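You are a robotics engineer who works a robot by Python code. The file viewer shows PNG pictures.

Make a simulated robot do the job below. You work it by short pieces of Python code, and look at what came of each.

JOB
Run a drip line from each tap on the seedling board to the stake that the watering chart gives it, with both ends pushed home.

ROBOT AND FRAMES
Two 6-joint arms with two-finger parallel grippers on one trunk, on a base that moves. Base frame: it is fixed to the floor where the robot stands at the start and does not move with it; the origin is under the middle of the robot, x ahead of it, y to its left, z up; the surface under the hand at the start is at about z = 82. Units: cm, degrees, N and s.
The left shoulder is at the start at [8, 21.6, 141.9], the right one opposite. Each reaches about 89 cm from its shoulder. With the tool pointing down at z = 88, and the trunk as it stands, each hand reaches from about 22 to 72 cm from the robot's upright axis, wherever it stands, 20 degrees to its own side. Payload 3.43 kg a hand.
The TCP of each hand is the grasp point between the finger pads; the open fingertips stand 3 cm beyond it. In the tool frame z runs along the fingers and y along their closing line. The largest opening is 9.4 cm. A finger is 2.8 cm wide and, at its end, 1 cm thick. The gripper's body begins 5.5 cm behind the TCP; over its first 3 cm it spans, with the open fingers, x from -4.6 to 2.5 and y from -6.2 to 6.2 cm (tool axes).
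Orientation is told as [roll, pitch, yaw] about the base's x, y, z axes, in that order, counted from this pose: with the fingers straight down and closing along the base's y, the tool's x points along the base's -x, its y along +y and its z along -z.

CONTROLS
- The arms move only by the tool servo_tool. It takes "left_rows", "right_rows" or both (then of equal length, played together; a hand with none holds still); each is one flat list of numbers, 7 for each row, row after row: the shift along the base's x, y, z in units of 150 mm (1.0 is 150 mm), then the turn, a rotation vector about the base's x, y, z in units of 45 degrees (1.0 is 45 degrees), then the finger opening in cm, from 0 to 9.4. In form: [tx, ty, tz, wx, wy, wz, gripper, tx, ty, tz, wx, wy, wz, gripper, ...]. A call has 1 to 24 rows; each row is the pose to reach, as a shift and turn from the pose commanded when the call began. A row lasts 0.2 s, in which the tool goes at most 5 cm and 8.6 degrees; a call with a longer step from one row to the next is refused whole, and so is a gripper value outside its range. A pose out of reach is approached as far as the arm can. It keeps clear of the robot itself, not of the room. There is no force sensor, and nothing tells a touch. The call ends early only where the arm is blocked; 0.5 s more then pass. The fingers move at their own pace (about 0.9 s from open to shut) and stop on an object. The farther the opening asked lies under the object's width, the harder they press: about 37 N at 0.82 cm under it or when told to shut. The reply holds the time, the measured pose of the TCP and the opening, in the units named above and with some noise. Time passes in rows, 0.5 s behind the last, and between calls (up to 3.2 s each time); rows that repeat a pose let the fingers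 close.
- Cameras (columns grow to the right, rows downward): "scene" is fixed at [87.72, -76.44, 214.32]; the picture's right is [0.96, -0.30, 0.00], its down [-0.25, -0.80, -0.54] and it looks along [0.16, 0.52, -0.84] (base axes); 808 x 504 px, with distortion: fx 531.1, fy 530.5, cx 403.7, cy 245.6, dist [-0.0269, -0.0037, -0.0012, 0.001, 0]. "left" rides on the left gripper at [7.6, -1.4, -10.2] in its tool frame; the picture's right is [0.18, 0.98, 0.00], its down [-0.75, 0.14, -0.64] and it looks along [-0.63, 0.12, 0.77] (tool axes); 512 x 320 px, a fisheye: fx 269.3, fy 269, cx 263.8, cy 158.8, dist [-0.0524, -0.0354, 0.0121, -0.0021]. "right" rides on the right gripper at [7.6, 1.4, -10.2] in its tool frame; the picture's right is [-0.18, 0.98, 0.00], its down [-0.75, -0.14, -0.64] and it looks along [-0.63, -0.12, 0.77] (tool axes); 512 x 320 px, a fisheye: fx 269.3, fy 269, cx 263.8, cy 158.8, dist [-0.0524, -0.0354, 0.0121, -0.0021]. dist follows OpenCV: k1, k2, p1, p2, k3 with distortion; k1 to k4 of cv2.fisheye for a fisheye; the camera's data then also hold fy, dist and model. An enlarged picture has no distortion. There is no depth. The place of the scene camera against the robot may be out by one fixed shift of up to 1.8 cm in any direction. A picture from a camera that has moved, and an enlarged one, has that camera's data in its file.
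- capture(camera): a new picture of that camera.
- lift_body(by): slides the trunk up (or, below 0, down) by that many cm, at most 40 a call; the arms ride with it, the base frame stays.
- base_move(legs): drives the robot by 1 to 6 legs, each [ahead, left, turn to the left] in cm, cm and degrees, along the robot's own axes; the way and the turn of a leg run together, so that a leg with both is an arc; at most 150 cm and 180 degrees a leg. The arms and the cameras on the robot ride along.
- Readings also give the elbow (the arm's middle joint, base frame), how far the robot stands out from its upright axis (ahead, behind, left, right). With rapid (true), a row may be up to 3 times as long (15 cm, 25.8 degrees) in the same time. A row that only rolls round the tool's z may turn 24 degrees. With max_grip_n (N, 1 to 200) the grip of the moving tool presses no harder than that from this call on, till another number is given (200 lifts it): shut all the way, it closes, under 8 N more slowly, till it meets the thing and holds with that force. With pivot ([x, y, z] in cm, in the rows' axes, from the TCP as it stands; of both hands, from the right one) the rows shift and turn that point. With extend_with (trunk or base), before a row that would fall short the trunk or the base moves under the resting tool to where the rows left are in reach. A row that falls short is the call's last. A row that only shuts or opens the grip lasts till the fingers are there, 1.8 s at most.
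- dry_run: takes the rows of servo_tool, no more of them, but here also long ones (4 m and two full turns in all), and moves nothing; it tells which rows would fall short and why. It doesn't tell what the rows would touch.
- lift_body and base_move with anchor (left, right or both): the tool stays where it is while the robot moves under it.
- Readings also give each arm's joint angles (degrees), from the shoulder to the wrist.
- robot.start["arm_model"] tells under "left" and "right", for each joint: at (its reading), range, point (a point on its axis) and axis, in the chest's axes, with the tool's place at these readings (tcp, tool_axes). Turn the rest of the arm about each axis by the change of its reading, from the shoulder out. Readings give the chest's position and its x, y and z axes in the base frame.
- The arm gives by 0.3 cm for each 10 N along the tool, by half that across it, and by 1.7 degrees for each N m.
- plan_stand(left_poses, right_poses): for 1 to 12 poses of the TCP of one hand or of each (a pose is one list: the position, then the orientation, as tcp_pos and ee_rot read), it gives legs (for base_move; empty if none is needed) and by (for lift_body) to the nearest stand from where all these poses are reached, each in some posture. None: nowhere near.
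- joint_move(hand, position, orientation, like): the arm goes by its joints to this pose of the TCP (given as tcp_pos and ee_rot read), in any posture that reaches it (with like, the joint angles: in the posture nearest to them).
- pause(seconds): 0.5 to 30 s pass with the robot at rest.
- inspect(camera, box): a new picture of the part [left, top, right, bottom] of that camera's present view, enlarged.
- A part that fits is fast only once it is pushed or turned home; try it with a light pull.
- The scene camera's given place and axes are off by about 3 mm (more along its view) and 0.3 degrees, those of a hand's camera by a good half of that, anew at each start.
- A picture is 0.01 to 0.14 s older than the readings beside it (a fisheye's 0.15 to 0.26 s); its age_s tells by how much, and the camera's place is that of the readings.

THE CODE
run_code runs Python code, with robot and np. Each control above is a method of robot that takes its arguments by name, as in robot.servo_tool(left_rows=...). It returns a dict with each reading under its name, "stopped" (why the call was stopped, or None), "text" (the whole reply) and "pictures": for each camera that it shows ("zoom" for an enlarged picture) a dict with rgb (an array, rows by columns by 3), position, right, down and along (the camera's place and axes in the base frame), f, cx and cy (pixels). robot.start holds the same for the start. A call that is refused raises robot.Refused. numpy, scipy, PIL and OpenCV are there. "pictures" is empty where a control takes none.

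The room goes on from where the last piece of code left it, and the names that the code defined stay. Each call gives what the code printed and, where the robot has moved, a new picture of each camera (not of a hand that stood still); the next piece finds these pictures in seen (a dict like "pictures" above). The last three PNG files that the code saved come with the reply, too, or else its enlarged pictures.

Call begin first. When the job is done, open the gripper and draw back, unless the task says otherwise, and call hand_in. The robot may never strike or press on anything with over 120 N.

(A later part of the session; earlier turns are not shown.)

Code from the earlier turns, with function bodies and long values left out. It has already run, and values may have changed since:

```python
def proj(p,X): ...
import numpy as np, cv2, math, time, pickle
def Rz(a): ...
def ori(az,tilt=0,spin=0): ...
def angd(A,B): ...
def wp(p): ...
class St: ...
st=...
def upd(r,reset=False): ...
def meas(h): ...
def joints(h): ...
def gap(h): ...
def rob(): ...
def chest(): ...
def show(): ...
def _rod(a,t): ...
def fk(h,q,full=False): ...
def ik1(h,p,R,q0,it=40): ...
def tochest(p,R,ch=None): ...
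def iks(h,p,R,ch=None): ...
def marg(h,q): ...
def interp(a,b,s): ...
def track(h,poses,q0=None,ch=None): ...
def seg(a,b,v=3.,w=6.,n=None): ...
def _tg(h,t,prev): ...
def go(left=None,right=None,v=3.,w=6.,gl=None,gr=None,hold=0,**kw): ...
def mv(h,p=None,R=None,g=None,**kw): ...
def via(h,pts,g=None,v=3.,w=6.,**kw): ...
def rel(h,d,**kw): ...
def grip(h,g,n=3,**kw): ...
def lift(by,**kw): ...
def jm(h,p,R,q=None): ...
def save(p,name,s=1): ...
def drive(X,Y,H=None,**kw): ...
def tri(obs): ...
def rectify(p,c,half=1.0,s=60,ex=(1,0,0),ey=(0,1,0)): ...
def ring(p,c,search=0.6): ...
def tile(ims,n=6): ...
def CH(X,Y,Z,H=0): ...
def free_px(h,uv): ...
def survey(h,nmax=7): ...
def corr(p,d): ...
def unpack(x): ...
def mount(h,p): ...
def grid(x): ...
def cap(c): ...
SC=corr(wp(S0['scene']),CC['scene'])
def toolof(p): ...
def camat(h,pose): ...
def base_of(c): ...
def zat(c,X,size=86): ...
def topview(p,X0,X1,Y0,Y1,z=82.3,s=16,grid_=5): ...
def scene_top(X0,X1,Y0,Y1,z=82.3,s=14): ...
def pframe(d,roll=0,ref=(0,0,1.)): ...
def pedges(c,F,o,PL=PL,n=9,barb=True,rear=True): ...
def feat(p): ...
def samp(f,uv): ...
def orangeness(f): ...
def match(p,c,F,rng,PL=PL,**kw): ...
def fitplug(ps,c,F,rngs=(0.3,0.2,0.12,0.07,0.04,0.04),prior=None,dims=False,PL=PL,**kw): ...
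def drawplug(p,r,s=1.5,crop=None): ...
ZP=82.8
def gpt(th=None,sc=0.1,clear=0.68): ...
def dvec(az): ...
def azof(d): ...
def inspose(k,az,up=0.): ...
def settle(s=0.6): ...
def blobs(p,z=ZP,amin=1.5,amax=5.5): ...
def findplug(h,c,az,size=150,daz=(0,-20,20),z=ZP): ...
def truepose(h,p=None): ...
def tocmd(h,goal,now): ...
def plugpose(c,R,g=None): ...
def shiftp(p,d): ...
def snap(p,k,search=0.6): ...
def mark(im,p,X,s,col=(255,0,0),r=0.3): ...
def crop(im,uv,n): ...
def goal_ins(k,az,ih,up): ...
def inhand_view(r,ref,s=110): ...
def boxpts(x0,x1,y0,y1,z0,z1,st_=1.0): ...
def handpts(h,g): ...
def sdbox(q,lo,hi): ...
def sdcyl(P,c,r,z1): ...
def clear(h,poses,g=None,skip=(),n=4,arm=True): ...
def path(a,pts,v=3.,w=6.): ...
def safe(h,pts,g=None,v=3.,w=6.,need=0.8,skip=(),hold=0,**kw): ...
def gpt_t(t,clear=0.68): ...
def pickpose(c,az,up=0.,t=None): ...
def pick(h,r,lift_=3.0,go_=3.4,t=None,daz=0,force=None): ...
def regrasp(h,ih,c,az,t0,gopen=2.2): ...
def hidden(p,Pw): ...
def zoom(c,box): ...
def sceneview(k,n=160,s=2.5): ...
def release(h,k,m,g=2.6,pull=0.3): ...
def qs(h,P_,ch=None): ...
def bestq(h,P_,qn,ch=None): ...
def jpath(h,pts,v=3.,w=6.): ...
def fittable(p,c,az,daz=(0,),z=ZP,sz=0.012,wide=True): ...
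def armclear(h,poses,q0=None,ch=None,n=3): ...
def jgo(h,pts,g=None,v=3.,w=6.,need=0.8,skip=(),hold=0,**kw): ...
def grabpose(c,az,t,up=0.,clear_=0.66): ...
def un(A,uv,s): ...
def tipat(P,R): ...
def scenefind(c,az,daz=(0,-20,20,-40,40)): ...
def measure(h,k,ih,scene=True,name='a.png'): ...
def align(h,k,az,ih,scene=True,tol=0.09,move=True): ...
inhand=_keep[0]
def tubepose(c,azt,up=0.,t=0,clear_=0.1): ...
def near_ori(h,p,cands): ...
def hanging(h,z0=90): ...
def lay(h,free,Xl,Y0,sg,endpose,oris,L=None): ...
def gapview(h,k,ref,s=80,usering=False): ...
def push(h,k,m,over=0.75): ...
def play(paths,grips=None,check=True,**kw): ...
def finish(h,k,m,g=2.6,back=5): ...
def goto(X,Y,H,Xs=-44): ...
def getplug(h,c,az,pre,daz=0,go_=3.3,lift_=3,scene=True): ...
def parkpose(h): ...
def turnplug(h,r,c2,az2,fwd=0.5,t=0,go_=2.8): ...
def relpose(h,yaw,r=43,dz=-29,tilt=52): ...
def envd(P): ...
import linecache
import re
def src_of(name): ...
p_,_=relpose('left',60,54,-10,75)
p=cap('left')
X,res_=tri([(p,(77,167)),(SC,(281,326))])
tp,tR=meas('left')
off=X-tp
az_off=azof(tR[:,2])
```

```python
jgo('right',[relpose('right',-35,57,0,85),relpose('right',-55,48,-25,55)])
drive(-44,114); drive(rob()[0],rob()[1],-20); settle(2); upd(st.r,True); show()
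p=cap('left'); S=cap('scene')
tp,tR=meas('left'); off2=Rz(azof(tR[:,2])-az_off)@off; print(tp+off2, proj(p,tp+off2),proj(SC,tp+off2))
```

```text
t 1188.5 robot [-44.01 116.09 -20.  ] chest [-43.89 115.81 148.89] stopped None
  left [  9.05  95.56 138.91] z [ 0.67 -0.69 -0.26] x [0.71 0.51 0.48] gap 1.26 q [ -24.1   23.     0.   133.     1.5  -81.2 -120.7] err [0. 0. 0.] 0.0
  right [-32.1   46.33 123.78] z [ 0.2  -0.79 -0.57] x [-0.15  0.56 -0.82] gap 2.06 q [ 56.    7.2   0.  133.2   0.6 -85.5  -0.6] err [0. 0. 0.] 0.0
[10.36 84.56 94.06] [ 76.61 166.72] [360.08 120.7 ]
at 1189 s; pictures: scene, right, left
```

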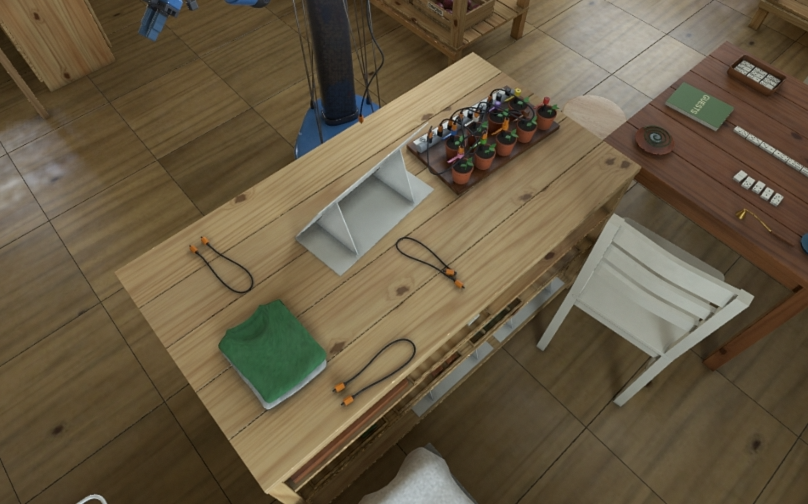

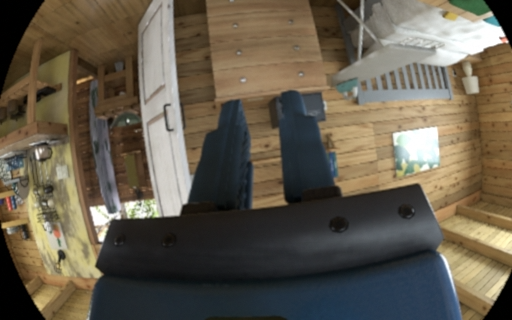

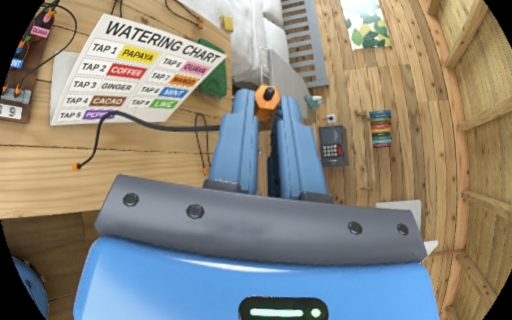

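```python
lift(141-chest()[0][2]); settle(1); upd(st.r,True)
tp,tR=meas('left'); free=tp+Rz(azof(tR[:,2])-az_off)@off
endp=grabpose([11,108,ZP],-85,42,3)
pts=lay('left',free,10,63,1,endp,[ori(-52,70,110),ori(-58,62,85),ori(-68,52,50),ori(-80,45,15)])
for P_ in pts: print(np.round(P_[0],1),qs('left',P_))
P=jpath('left',pts,1.8); print(clear('left',P),armclear('left',P),track('left',P)[0])
```

```text
[  8.7  74.  131.1] [[-42, 41, 96, -18, -63, -108]]
[  8.7  74.  129.1] [[-42, 39, 95, -18, -61, -107]]
[  9.2  82.6 125.8] [[-33, 29, 111, -1, -69, -109]]
[  9.8  92.9 120.4] [[-21, 19, 121, 16, -79, -96]]
[ 10.5 103.2 110.5] [[-4, 9, 119, 33, -87, -83]]
[ 10.8 108.4  96.8] [[4, 6, 101, 40, -85, -75]]
[ 10.9 109.6  88.3] [[6, 7, 86, 40, -79, -73]]
[('finger', 'table', 3.14, 48), ('cam', 'table', 7.01, 48), ('finger', 'board', 8.66, 48), ('body', 'table', 8.72, 48)] [('fore2', 'table', 16.24, 48), ('fore2', 't3+', 16.49, 48), ('fore2', 't6+', 17.45, 48)] True
at 1195 s; pictures: scene, right, left
```

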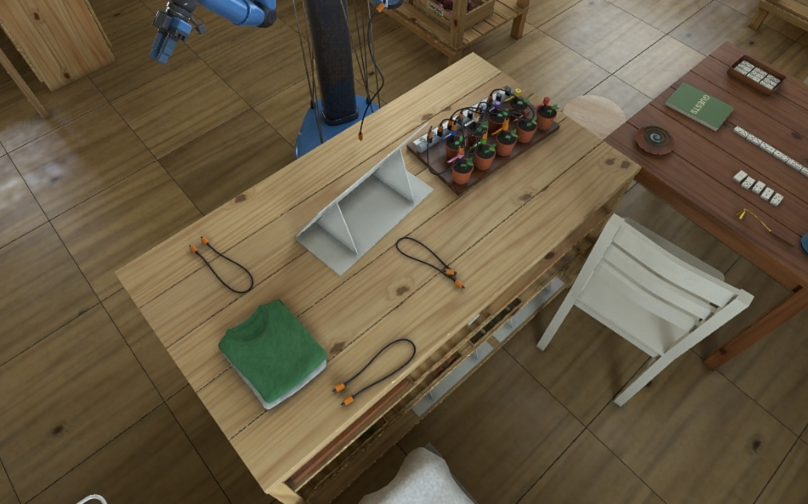

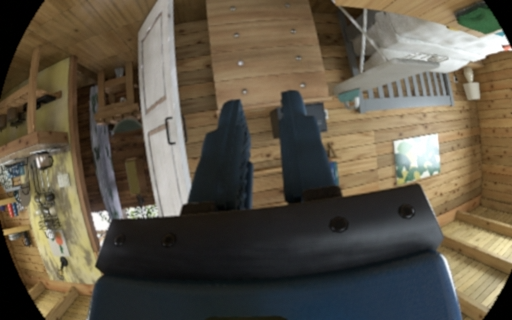

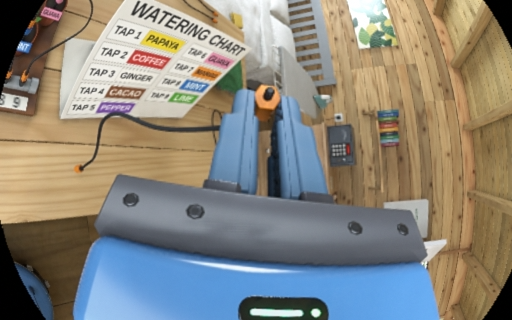

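```python
jgo('left',[(pts[0][0]+[0,0,1.5],pts[0][1])],v=1.8); settle(2)
jgo('left',pts[1:],v=1.8); settle(0.7)
save(scene_top(0,32,52,122,s=12),'a.png'); show()
```

```text
t 1214.3 robot [-44.01 116.09 -20.  ] chest [-43.86 115.77 141.22] stopped None
  left [ 10.83 109.67  88.42] z [ 0.06 -0.67 -0.74] x [-0.07  0.74 -0.67] gap 1.26 q [  5.6   7.1   0.   85.7  39.8 -79.2 -73.3] err [-0.04  0.07  0.11] 0.2
  right [-31.86  46.11 115.87] z [ 0.2  -0.79 -0.57] x [-0.15  0.56 -0.82] gap 2.06 q [ 56.    6.8   0.  132.9   0.6 -84.9  -0.6] err [-0.01  0.02  0.  ] 0.0
at 1215 s; pictures: scene, left, a.png
```

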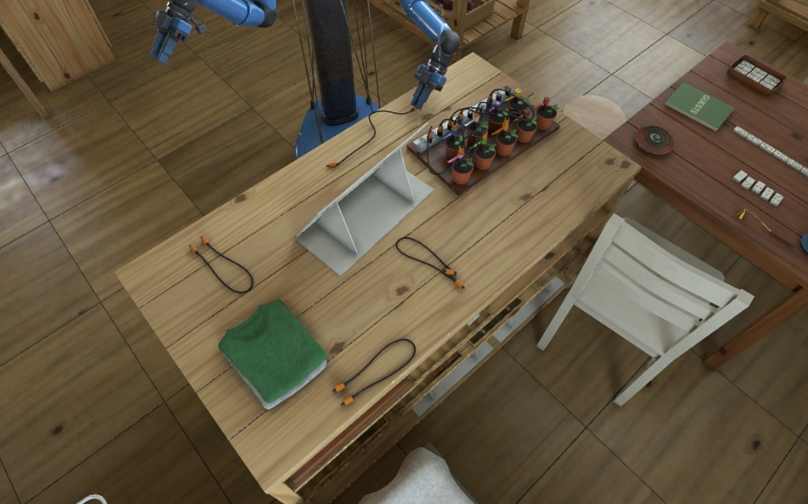

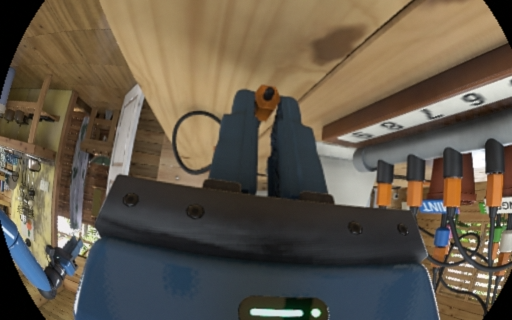

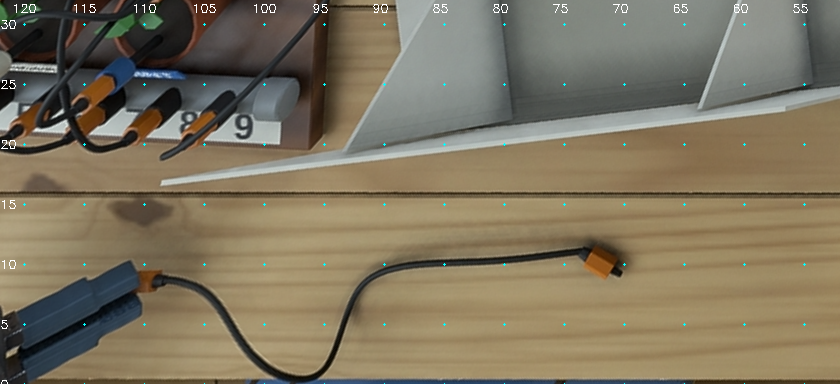

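```python
g_=grabpose([11,108,ZP],-85,42,0.15)
mv('left',g_[0],g_[1],v=1,hold=1); grip('left',2.8,n=1); settle(0.5); rel('left',[0,2,6],v=1.5)
jgo('left',[([10,128,106],ori(-35,48)),parkpose('left')]); settle(0.5)
save(scene_top(0,32,62,122,s=14),'a.png'); show()
```

```text
t 1222.9 robot [-44.01 116.09 -20.  ] chest [-43.93 115.87 141.17] stopped None
  left [ 15.04 136.16 112.13] z [ 0.79  0.02 -0.62] x [-0.62 -0.02 -0.79] gap 2.77 q [ 24.7  -1.4   0.  136.3   2.2 -83.1  -2. ] err [ 0.09  0.21 -0.04] 0.32
  right [-32.01  46.18 115.85] z [ 0.21 -0.79 -0.57] x [-0.15  0.55 -0.82] gap 2.06 q [ 56.    6.8   0.  132.9   0.6 -84.9  -0.6] err [-0.17  0.09 -0.02] 0.3
at 1223 s; pictures: scene, left, a.png
```

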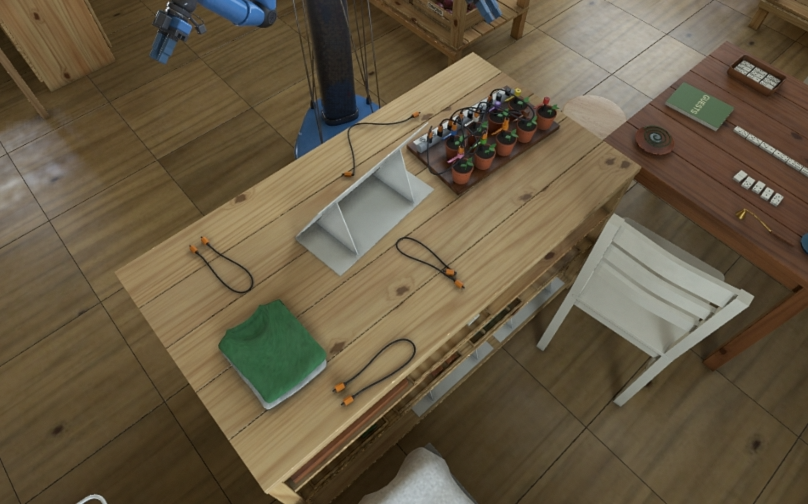

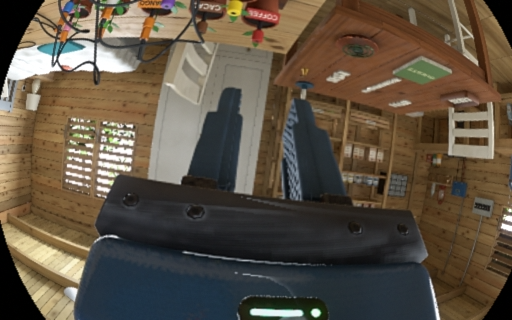

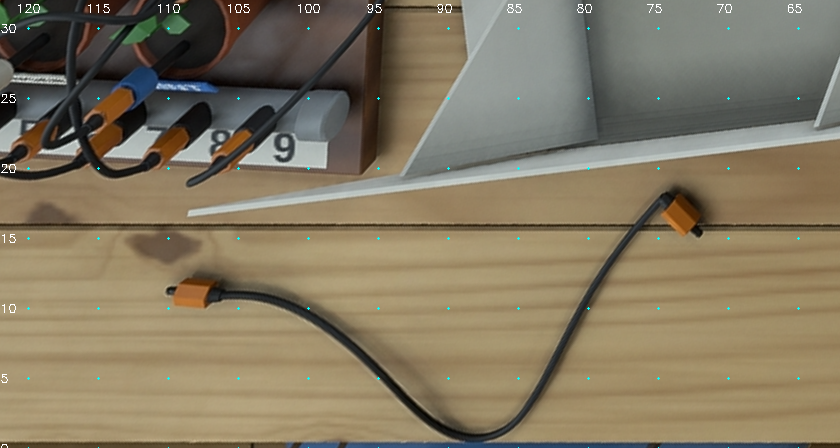

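```python
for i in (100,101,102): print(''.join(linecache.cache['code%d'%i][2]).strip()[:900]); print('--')
drive(-36.8,116); settle(1.5); upd(st.r,True)
lift(138-chest()[0][2]); settle(1); upd(st.r,True)
s=scenefind([11.2,108.3,ZP],88); print(qs('right',pickpose(s['c'],s['az'])),clear('right',pickpose(s['c'],s['az']),3.3))
for a in (-10,0,10,20): print(a,clear('right',inspose('t5',a),2.6,skip=[('finger','t5')]),qs('right',inspose('t5',a)))
save(zoom('scene',[410,70,550,170]),'a.png'); save(zoom('left',[0,0,300,160]),'b.png')
```

```text
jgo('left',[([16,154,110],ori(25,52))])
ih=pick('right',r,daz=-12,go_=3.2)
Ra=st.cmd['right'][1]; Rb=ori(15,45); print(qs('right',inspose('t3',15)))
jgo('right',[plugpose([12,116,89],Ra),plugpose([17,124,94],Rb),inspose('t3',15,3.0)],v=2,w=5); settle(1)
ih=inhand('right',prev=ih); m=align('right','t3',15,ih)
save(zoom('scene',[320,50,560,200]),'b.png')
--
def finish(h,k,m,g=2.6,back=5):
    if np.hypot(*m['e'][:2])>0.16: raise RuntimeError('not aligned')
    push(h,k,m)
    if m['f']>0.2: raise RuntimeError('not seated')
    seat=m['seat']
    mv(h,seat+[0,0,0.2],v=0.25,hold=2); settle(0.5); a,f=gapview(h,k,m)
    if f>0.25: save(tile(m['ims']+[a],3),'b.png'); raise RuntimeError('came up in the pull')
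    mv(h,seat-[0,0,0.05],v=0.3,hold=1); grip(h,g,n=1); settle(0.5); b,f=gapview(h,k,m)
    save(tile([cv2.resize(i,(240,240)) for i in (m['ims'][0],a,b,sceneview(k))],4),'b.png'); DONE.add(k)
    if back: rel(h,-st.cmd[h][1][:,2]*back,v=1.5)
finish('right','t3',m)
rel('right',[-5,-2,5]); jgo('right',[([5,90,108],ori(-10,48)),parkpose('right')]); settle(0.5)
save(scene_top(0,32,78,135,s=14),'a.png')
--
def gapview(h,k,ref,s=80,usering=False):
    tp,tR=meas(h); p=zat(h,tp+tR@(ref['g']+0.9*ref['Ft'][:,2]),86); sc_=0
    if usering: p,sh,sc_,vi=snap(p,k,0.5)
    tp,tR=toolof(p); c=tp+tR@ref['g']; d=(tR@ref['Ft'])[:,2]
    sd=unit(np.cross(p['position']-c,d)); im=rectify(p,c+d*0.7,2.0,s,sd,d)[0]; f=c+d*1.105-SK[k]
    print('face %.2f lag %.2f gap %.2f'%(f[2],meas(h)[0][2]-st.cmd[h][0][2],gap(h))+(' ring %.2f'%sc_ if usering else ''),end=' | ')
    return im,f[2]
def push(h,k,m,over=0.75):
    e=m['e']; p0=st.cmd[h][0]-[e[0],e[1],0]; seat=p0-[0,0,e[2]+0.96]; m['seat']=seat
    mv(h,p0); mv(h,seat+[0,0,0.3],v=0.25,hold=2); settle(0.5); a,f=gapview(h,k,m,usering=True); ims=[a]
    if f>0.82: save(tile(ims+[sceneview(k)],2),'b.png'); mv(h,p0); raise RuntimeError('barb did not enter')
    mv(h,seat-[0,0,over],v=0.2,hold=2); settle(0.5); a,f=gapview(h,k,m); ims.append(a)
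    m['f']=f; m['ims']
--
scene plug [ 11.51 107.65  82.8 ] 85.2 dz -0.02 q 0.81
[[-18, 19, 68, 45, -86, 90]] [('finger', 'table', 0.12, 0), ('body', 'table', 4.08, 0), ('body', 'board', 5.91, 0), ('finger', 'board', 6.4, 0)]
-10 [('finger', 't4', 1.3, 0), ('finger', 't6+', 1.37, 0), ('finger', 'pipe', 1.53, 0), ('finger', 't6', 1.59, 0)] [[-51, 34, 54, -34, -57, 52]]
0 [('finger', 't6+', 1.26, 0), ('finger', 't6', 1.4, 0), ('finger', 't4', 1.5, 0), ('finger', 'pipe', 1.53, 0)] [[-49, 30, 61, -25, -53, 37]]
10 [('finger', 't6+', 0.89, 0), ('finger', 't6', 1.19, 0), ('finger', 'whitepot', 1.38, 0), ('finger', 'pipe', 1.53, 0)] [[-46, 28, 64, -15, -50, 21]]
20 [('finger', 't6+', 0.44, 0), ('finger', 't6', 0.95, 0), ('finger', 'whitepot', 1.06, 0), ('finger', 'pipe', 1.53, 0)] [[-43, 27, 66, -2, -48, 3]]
at 1228 s; pictures: scene, right, left, a.png, b.png
```

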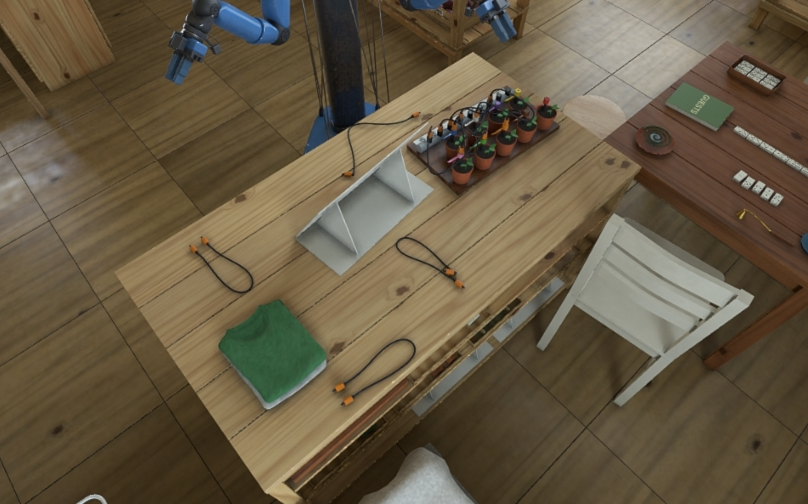

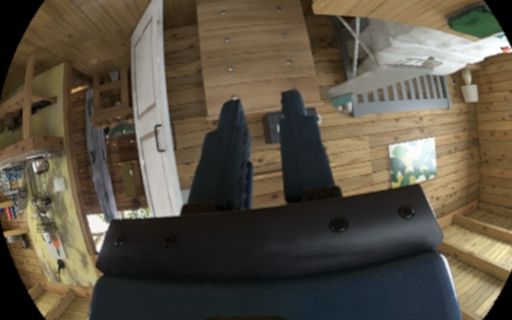

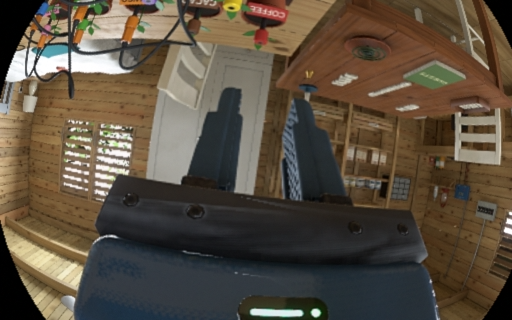

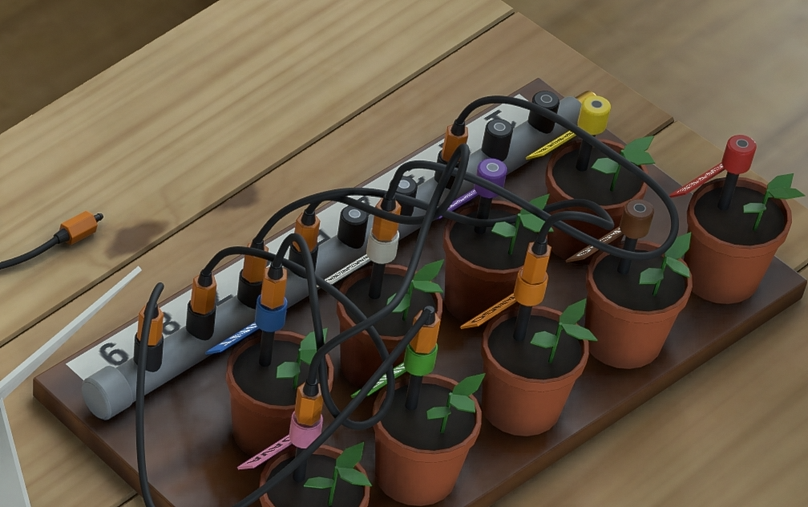

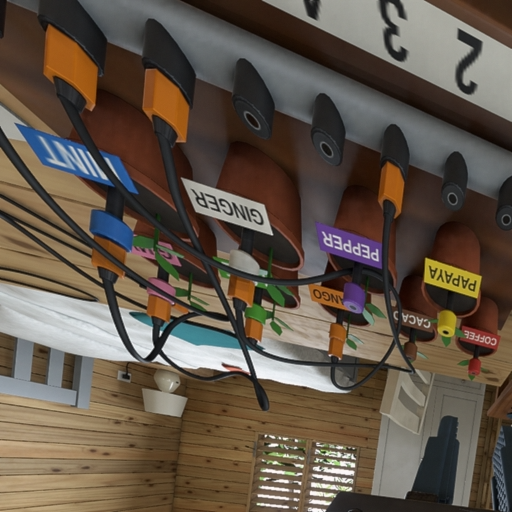

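```python
jgo('left',[([16,154,110],ori(25,52))])
jgo('right',[parkpose('right')])
ih=getplug('right',s['c'],s['az'],[([8,88,104],ori(15,35,40)),([10,100,95],ori(70,38,160))],scene=False,daz=-5)
save(drawplug(ih['p'],ih,1),'a.png')
```

```text
plug [ 11.56 107.61  82.79] az 83.9 dz 0.03 q 0.59
up 0.9 plug [ 11.43 107.59  82.79] 84.1 q 0.63 in tool [-1.43 -0.02  3.54] z cam/reading 86.3 86.33
up 0.0 plug [ 11.51 107.5   82.8 ] 84.2 q 0.56 in tool [-0.5  -0.01  2.86] z cam/reading 85.17 85.2
in hand [-0.25  0.    2.8 ] theta 45.9 side -0.4 q 0.58 gap 1.27
at 1245 s; pictures: scene, right, left, a.png
```

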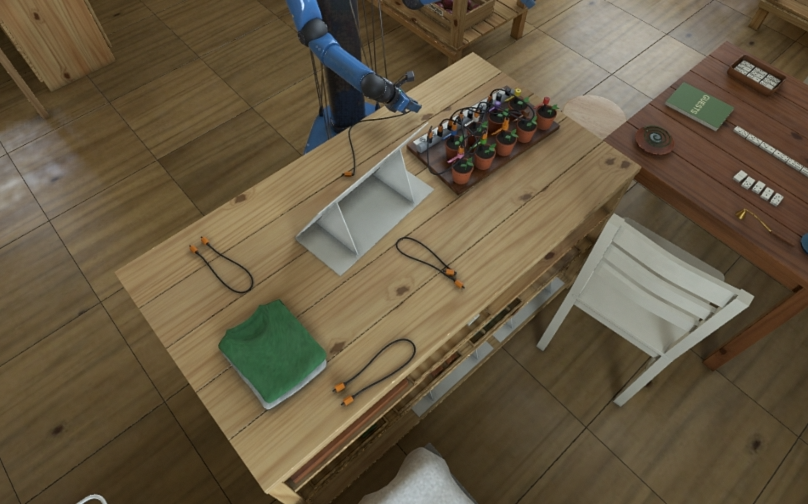

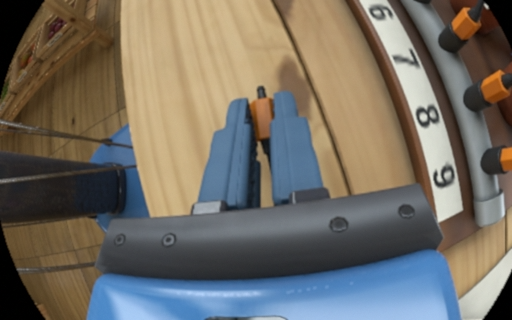

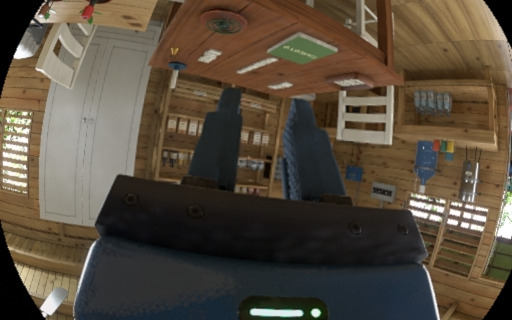

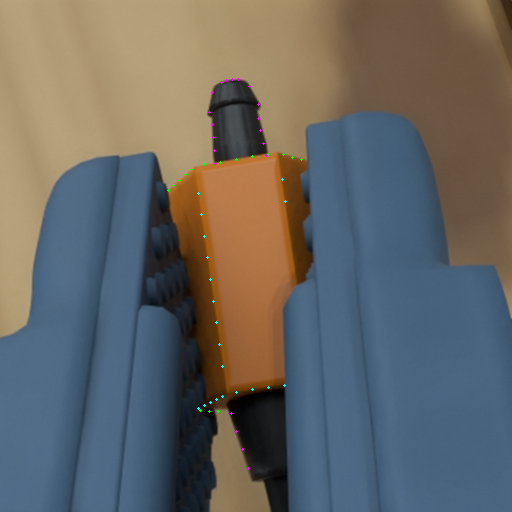

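```python
Ra=st.cmd['right'][1]; Rb=ori(0,45)
jgo('right',[plugpose([11.5,111,89],Ra),plugpose([17,119,94],Rb),plugpose([22,118.7,92.6],Rb),inspose('t5',0,2.6)],v=1.8,w=5,need=0.6); settle(1)
ih=inhand('right',prev=ih); m=align('right','t5',0,ih)
save(zoom('scene',[320,50,560,200]),'b.png')
```

```text
in hand [-0.24  0.01  2.8 ] theta 47.1 side 0.3 q 0.49 gap 1.27
tip [0.1  0.11 0.35] lean [0.  0.3] q 0.51 ring 0.87 | scene [-0.09  0.    0.02] q 0.28 -> e [0.03 0.11 0.37]
tip [-0.07  0.05  0.46] lean [0.1 0.4] q 0.44 ring 0.88 | scene [ 0.03 -0.02 -0.01] q 0.27 -> e [-0.04  0.04  0.45]
at 1259 s; pictures: scene, right, a.png, b.png
```

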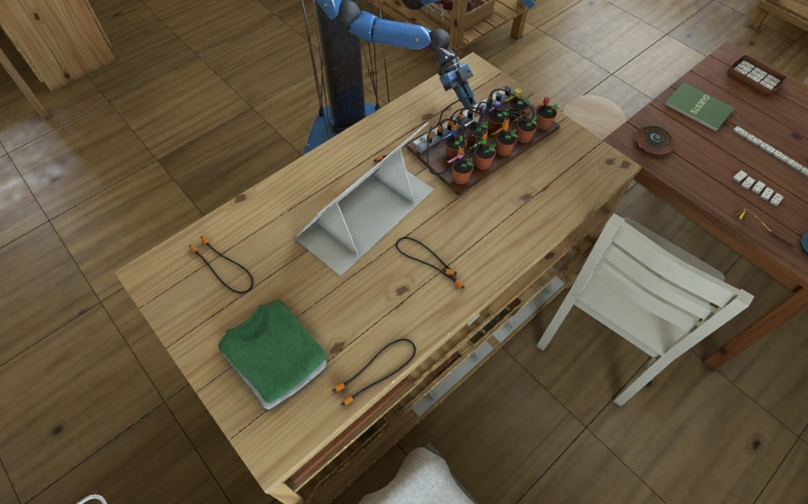

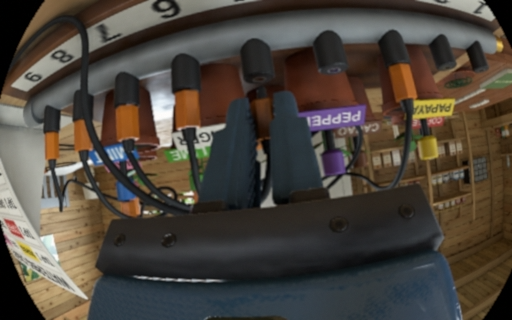

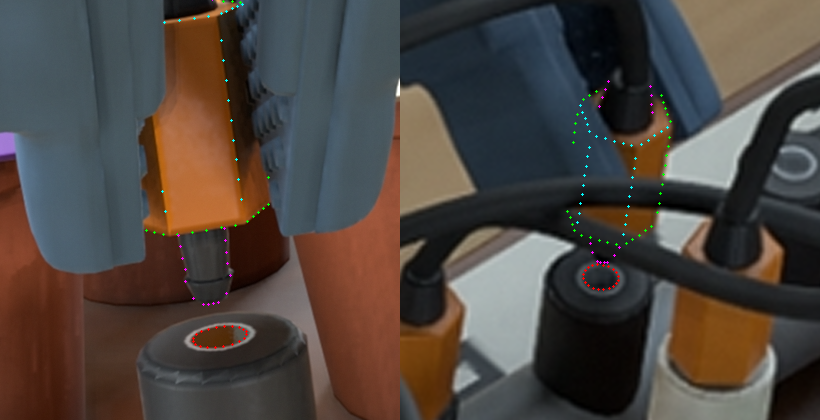

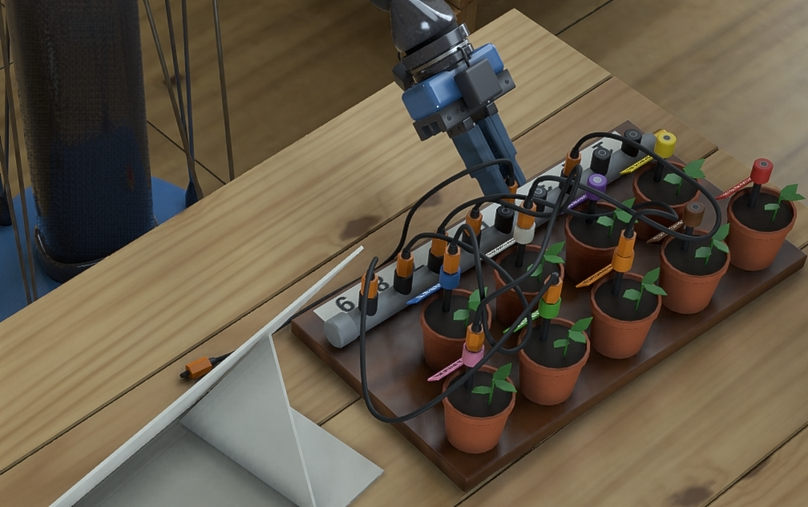

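```python
finish('right','t5',m)
rel('right',[-3,1,3],v=1.5); rel('right',[-4,0,6]); jgo('right',[([4,96,114],ori(-10,48)),parkpose('right')]); settle(0.5)
save(scene_top(0,32,68,125,s=14),'a.png')
```

```text
face 0.65 lag 0.30 gap 1.26 ring 0.66 | face -0.09 lag 0.67 gap 1.26 | face 0.03 lag -0.39 gap 1.26 | face -0.00 lag -0.01 gap 2.53 | Traceback (most recent call last):
  File "code153", line 3, in <module>
    rel('right',[-3,1,3],v=1.5); rel('right',[-4,0,6]); jgo('right',[([4,96,114],ori(-10,48)),parkpose('right')]); settle(0.5)
                                                        ~~~^^^^^^^^^^^^^^^^^^^^^^^^^^^^^^^^^^^^^^^^^^^^^^^^^^^^^^
RuntimeError: no IK for right [  4.  96. 114.]
at 1275 s; pictures: scene, right, b.png
```

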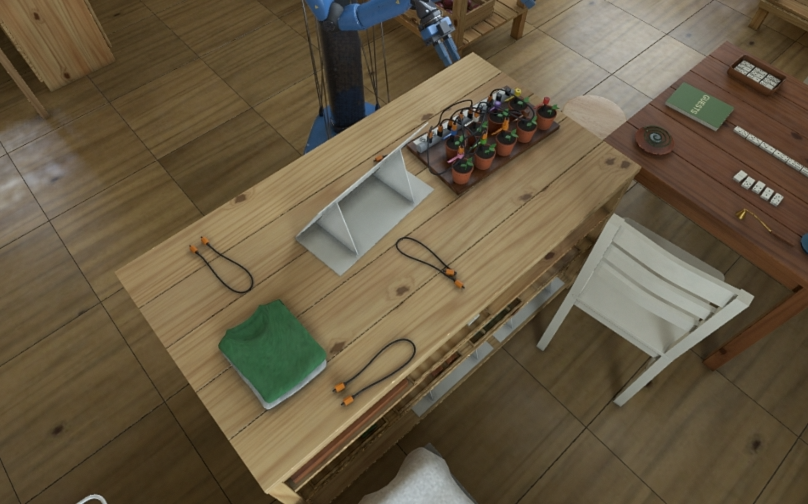

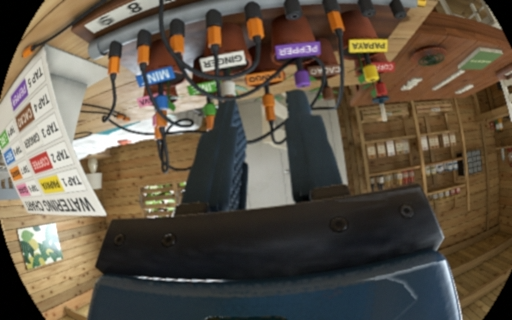

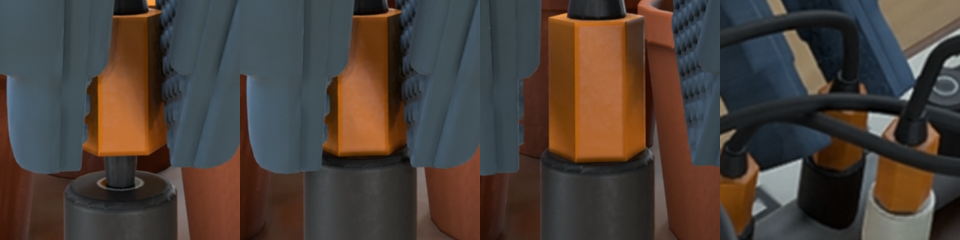

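```python
jgo('right',[([9,104,108],ori(0,42)),([12,86,100],ori(-10,15))]); settle(0.7)
p=cap('right'); save(topview(p,0,30,66,112,z=82.6,s=16),'a.png')
save(scene_top(0,32,68,125,s=14),'b.png')
```

```text
at 1279 s; pictures: scene, right, a.png, b.png
```

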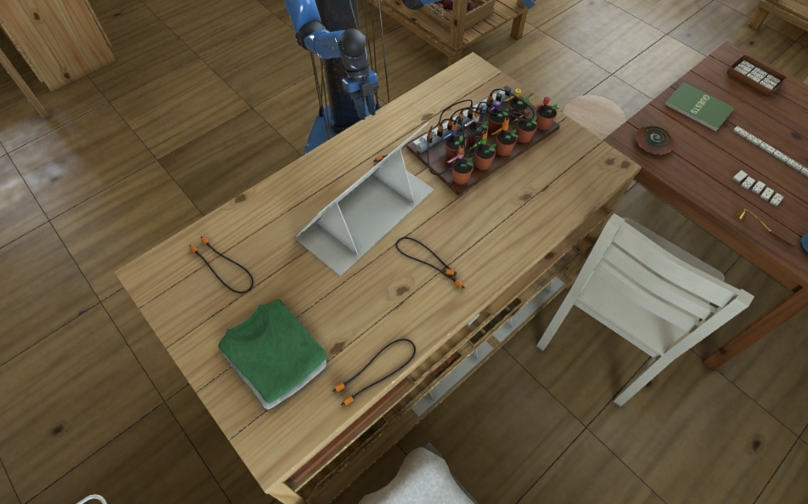

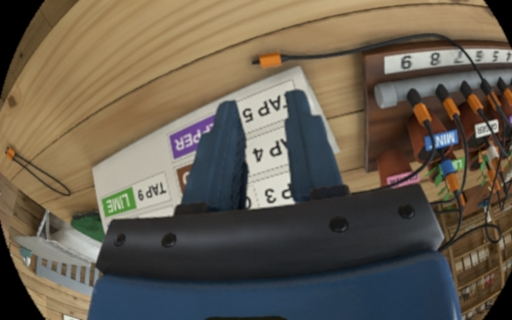

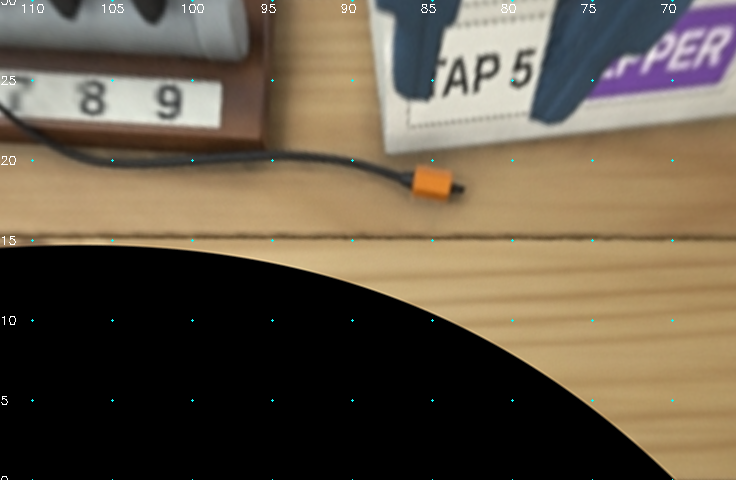

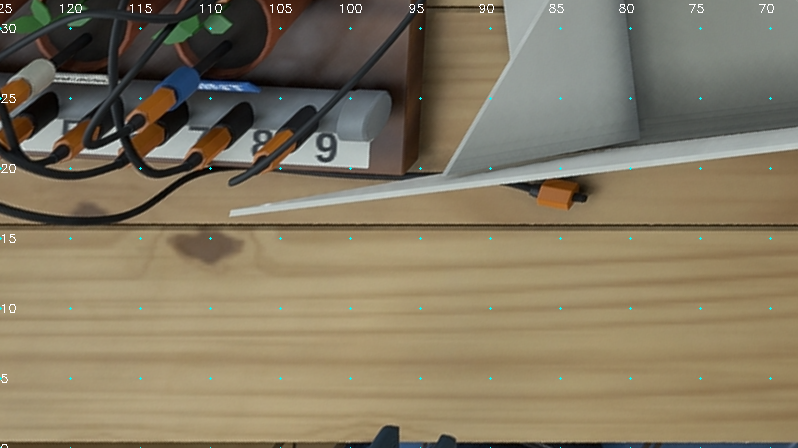

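```python
r0=findplug('right',np.array([18.5,85,ZP]),-96,daz=(0,)); c=r0['c'].copy(); c[2]=ZP
for a in (-96,-88,-80,-72): print(a,clear('left',pickpose(c,a),2.4,n=4),qs('left',pickpose(c,a)),armclear('left',[pickpose(c,a)]))
print(clear('right',pickpose(c,r0['az'],0,0),2.4),qs('right',pickpose(c,r0['az'],0,0)))
for a in (-80,-60,-45,-20,0): print(a,clear('left',inspose('purple',a),2.6,skip=[('finger','purple')]),qs('left',inspose('purple',a)))
```

```text
plug [18.5  85.12 82.8 ] az -100.4 dz -0.01 q 0.7
-96 [('finger', 'chart', -0.12, 0), ('finger', 'table', 0.12, 0), ('body', 'chart', 1.03, 0), ('body', 'board', 2.31, 0)] [[-17, 32, 47, 44, -60, 105]] [('fore2', 't9+', 5.04, 0), ('fore2', 't8+', 5.75, 0), ('fore2', 'bluepot', 6.63, 0)]
-88 [('finger', 'chart', -0.09, 0), ('finger', 'table', 0.12, 0), ('body', 'chart', 1.4, 0), ('body', 'board', 2.25, 0)] [[-19, 28, 55, 40, -56, 116]] [('fore2', 't9+', 6.35, 0), ('fore2', 't8+', 7.02, 0), ('fore2', 'bluepot', 8.42, 0)]
-80 [('finger', 'chart', -0.01, 0), ('finger', 'table', 0.12, 0), ('body', 'chart', 2.1, 0), ('body', 'board', 2.57, 0)] [[-20, 24, 60, 35, -52, 127]] [('fore2', 't9+', 7.91, 0), ('fore2', 't8+', 8.62, 0), ('fore2', 'chart', 9.72, 0)]
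-72 [('finger', 'chart', 0.1, 0), ('finger', 'table', 0.12, 0), ('body', 'chart', 2.73, 0), ('body', 'board', 3.43, 0)] [[-23, 22, 64, 28, -48, 139]] [('fore2', 't9+', 9.61, 0), ('fore2', 'chart', 10.08, 0), ('fore2', 't8+', 10.43, 0)]
[('finger', 'chart', -0.36, 0), ('finger', 'table', 0.12, 0), ('body', 'chart', 1.1, 0), ('finger', 'board', 8.28, 0)] [[-12, 36, 51, 0, -87, -87]]
-80 [('finger', 'purplepot', 2.0, 0), ('finger', 'brownpot', 3.2, 0), ('finger', 'yellow', 4.42, 0), ('finger', 'orangepot', 4.61, 0)] [[27, 30, 72, 45, -96, -79]]
-60 [('finger', 'purplepot', 2.0, 0), ('finger', 'brownpot', 3.77, 0), ('finger', 'yellow', 3.99, 0), ('finger', 'yellowpot', 4.83, 0)] [[25, 21, 87, 40, -86, -60]]
-45 [('finger', 'purplepot', 2.0, 0), ('finger', 'yellow', 4.24, 0), ('finger', 'brownpot', 4.28, 0), ('finger', 'yellowpot', 4.41, 0)] [[22, 15, 96, 32, -78, -44]]
-20 [('finger', 'purplepot', 2.0, 0), ('finger', 'yellowpot', 4.57, 0), ('finger', 'brownpot', 5.0, 0), ('finger', 'whitepot', 5.29, 0)] [[14, 9, 103, 10, -69, -13]]
0 [('finger', 'purplepot', 2.12, 0), ('finger', 'yellowpot', 4.73, 0), ('finger', 'whitepot', 4.88, 0), ('finger', 'orangepot', 5.19, 0)] [[5, 9, 103, -11, -69, 15]]
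at 1279 s; pictures: 1365_zoom.png, 1366_zoom.png
```

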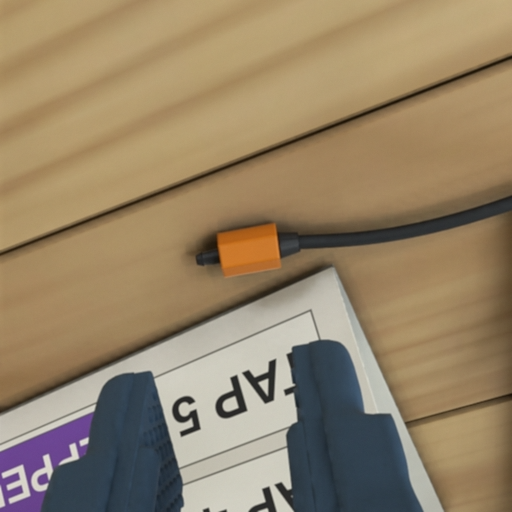

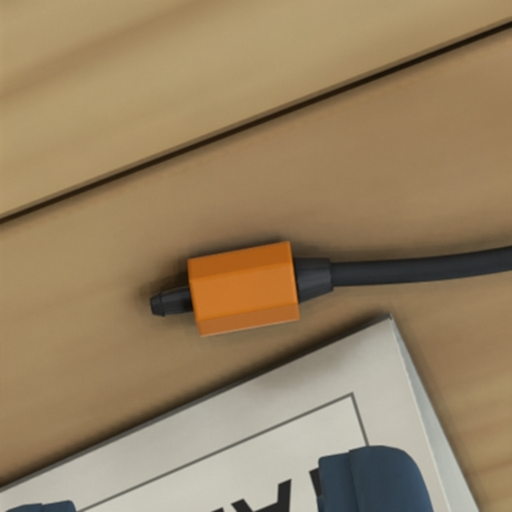

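```python
cT=[19.9,91.4]
for azt in (90,-90):
    P_=tubepose(cT,azt,0.1,0); print(azt,clear('right',P_,2.0,n=4),qs('right',P_),armclear('right',[P_]))
```

```text
90 [('finger', 'table', 0.2, 0), ('body', 'chart', 0.98, 0), ('finger', 'board', 1.87, 0), ('finger', 'chart', 2.07, 0)] [[-19, 38, 48, 0, -86, -91]] [('fore2', 'chart', 6.51, 0), ('fore2', 't9+', 12.86, 0), ('fore2', 'bluepot', 13.99, 0)]
-90 [('finger', 'table', 0.2, 0), ('body', 'chart', 0.98, 0), ('finger', 'board', 1.87, 0), ('finger', 'chart', 2.07, 0)] [[-19, 38, 48, 0, -86, 89]] [('fore2', 'chart', 6.53, 0), ('fore2', 't9+', 12.87, 0), ('fore2', 'bluepot', 14.01, 0)]
at 1279 s; pictures: none, as the robot has not moved
```

```python
cT=[19.9,92.0]
print([clear('right',tubepose(cT,a,0.1,0),2.0,n=3) for a in (90,-90)])
azt=-90
jgo('right',[([15,90,96],ori(-60,5)),tubepose(cT,azt,3,0)],g=2.0,hold=2); settle(0.7)
p=cap('right'); save(topview(p,10,28,80,102,z=82.35,s=30),'a.png')
```

```text
[[('finger', 'table', 0.2, 0), ('finger', 'board', 1.32, 0), ('body', 'chart', 1.57, 0)], [('finger', 'table', 0.2, 0), ('finger', 'board', 1.32, 0), ('body', 'chart', 1.57, 0)]]
at 1283 s; pictures: scene, right, a.png
```

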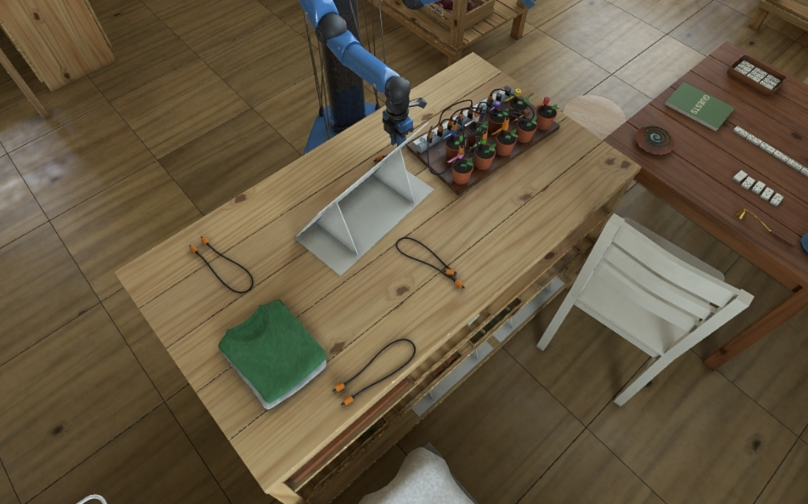

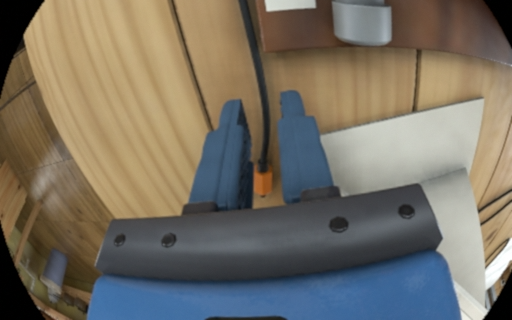

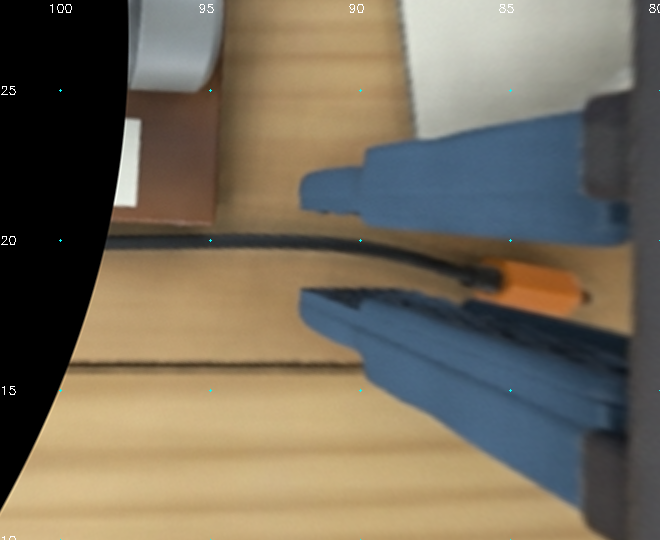

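```python
P_=tubepose(cT,azt,0.05,0); mv('right',*P_,v=1,hold=1); grip('right',0.2,n=1); settle(0.5); print(gap('right'))
rel('right',[-1,0,0.6],v=1)
P2=tubepose([11,91],-78,0.6,0); P3=tubepose([11,91],-78,0.1,0)
jgo('right',[P2,P3],v=1.2,need=0.0,hold=1); grip('right',2.0,n=1); settle(0.5); rel('right',[0,0,6],v=1.5)
jgo('right',[([7,80,104],ori(-20,35,0)),parkpose('right')]); settle(0.5)
save(scene_top(0,32,68,125,s=14),'a.png')
```

```text
0.44
at 1296 s; pictures: scene, right, a.png
```

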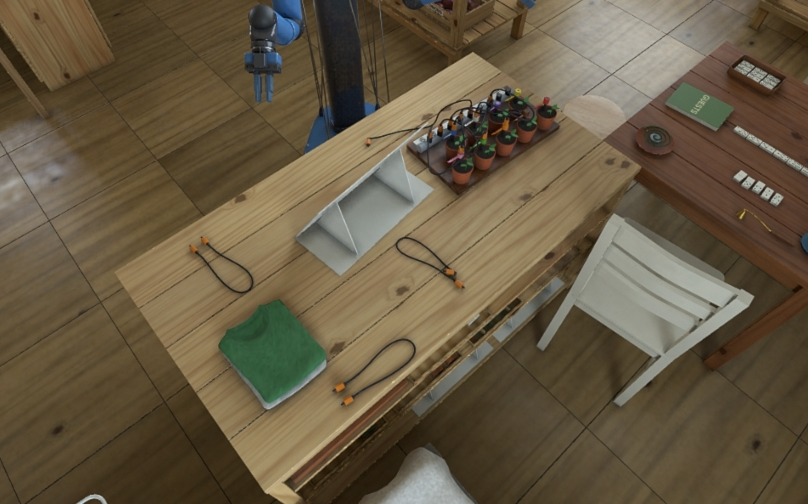

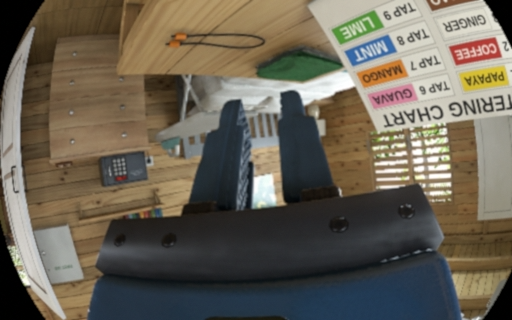

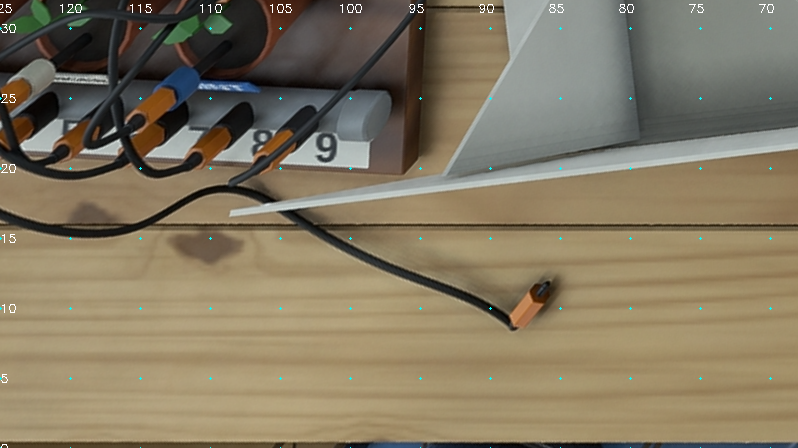

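```python
z1=zat('scene',[10.3,87.2,83],84); save(z1,'a.png')
jgo('left',[([17,122,104],ori(-30,42)),([10,100,98],ori(-60,38,-150))],g=3.2); settle(0.7)
z2=zat('left',[10.3,87.2,83],100); save(z2,'b.png')
```

```text
at 1304 s; pictures: scene, left, a.png, b.png
```

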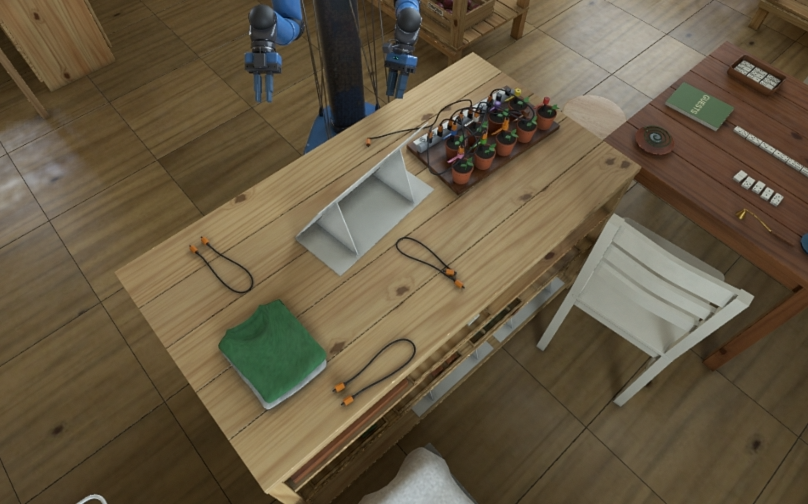

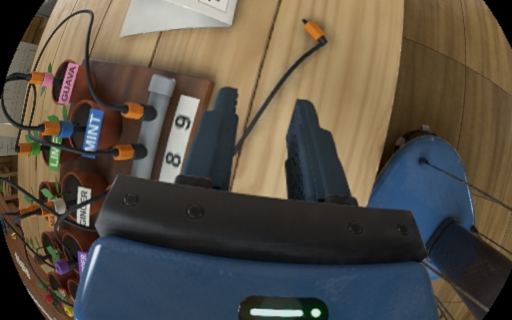

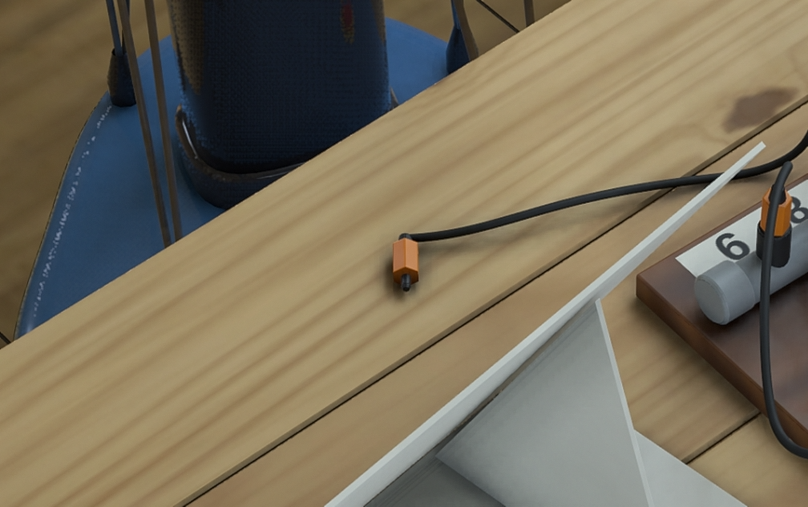

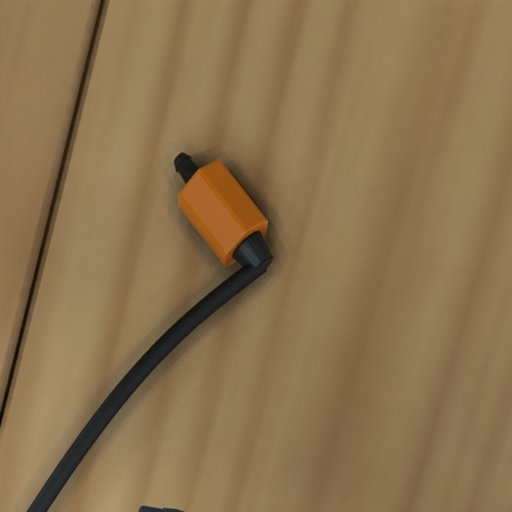

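```python
s=scenefind([10.3,87.2,ZP],-35)
print(qs('left',pickpose(s['c'],s['az']-4)),joints('left'))
ih=getplug('left',s['c'],s['az'],[],daz=-4,go_=3.1,scene=False)
save(drawplug(ih['p'],ih,1),'a.png')
```

```text
scene plug [10.59 86.91 82.8 ] -38.9 dz -0.01 q 0.37
[[-40, 9, 82, -16, -48, -157]] [-20.9   1.2   0.  118.2  12.  -82.9 133.4]
plug [10.58 86.95 82.8 ] az -38.9 dz 0.03 q 0.49
up 0.9 plug [10.6  86.98 82.79] -38.9 q 0.53 in tool [-1.03 -0.18  3.47] z cam/reading 85.98 85.95
up 0.0 plug [10.53 86.99 82.79] -39.1 q 0.58 in tool [-0.52 -0.03  2.96] z cam/reading 85.25 85.1
in hand [-0.55  0.04  3.01] theta 44.2 side -1.4 q 0.48 gap 1.45
at 1322 s; pictures: scene, left, a.png
```

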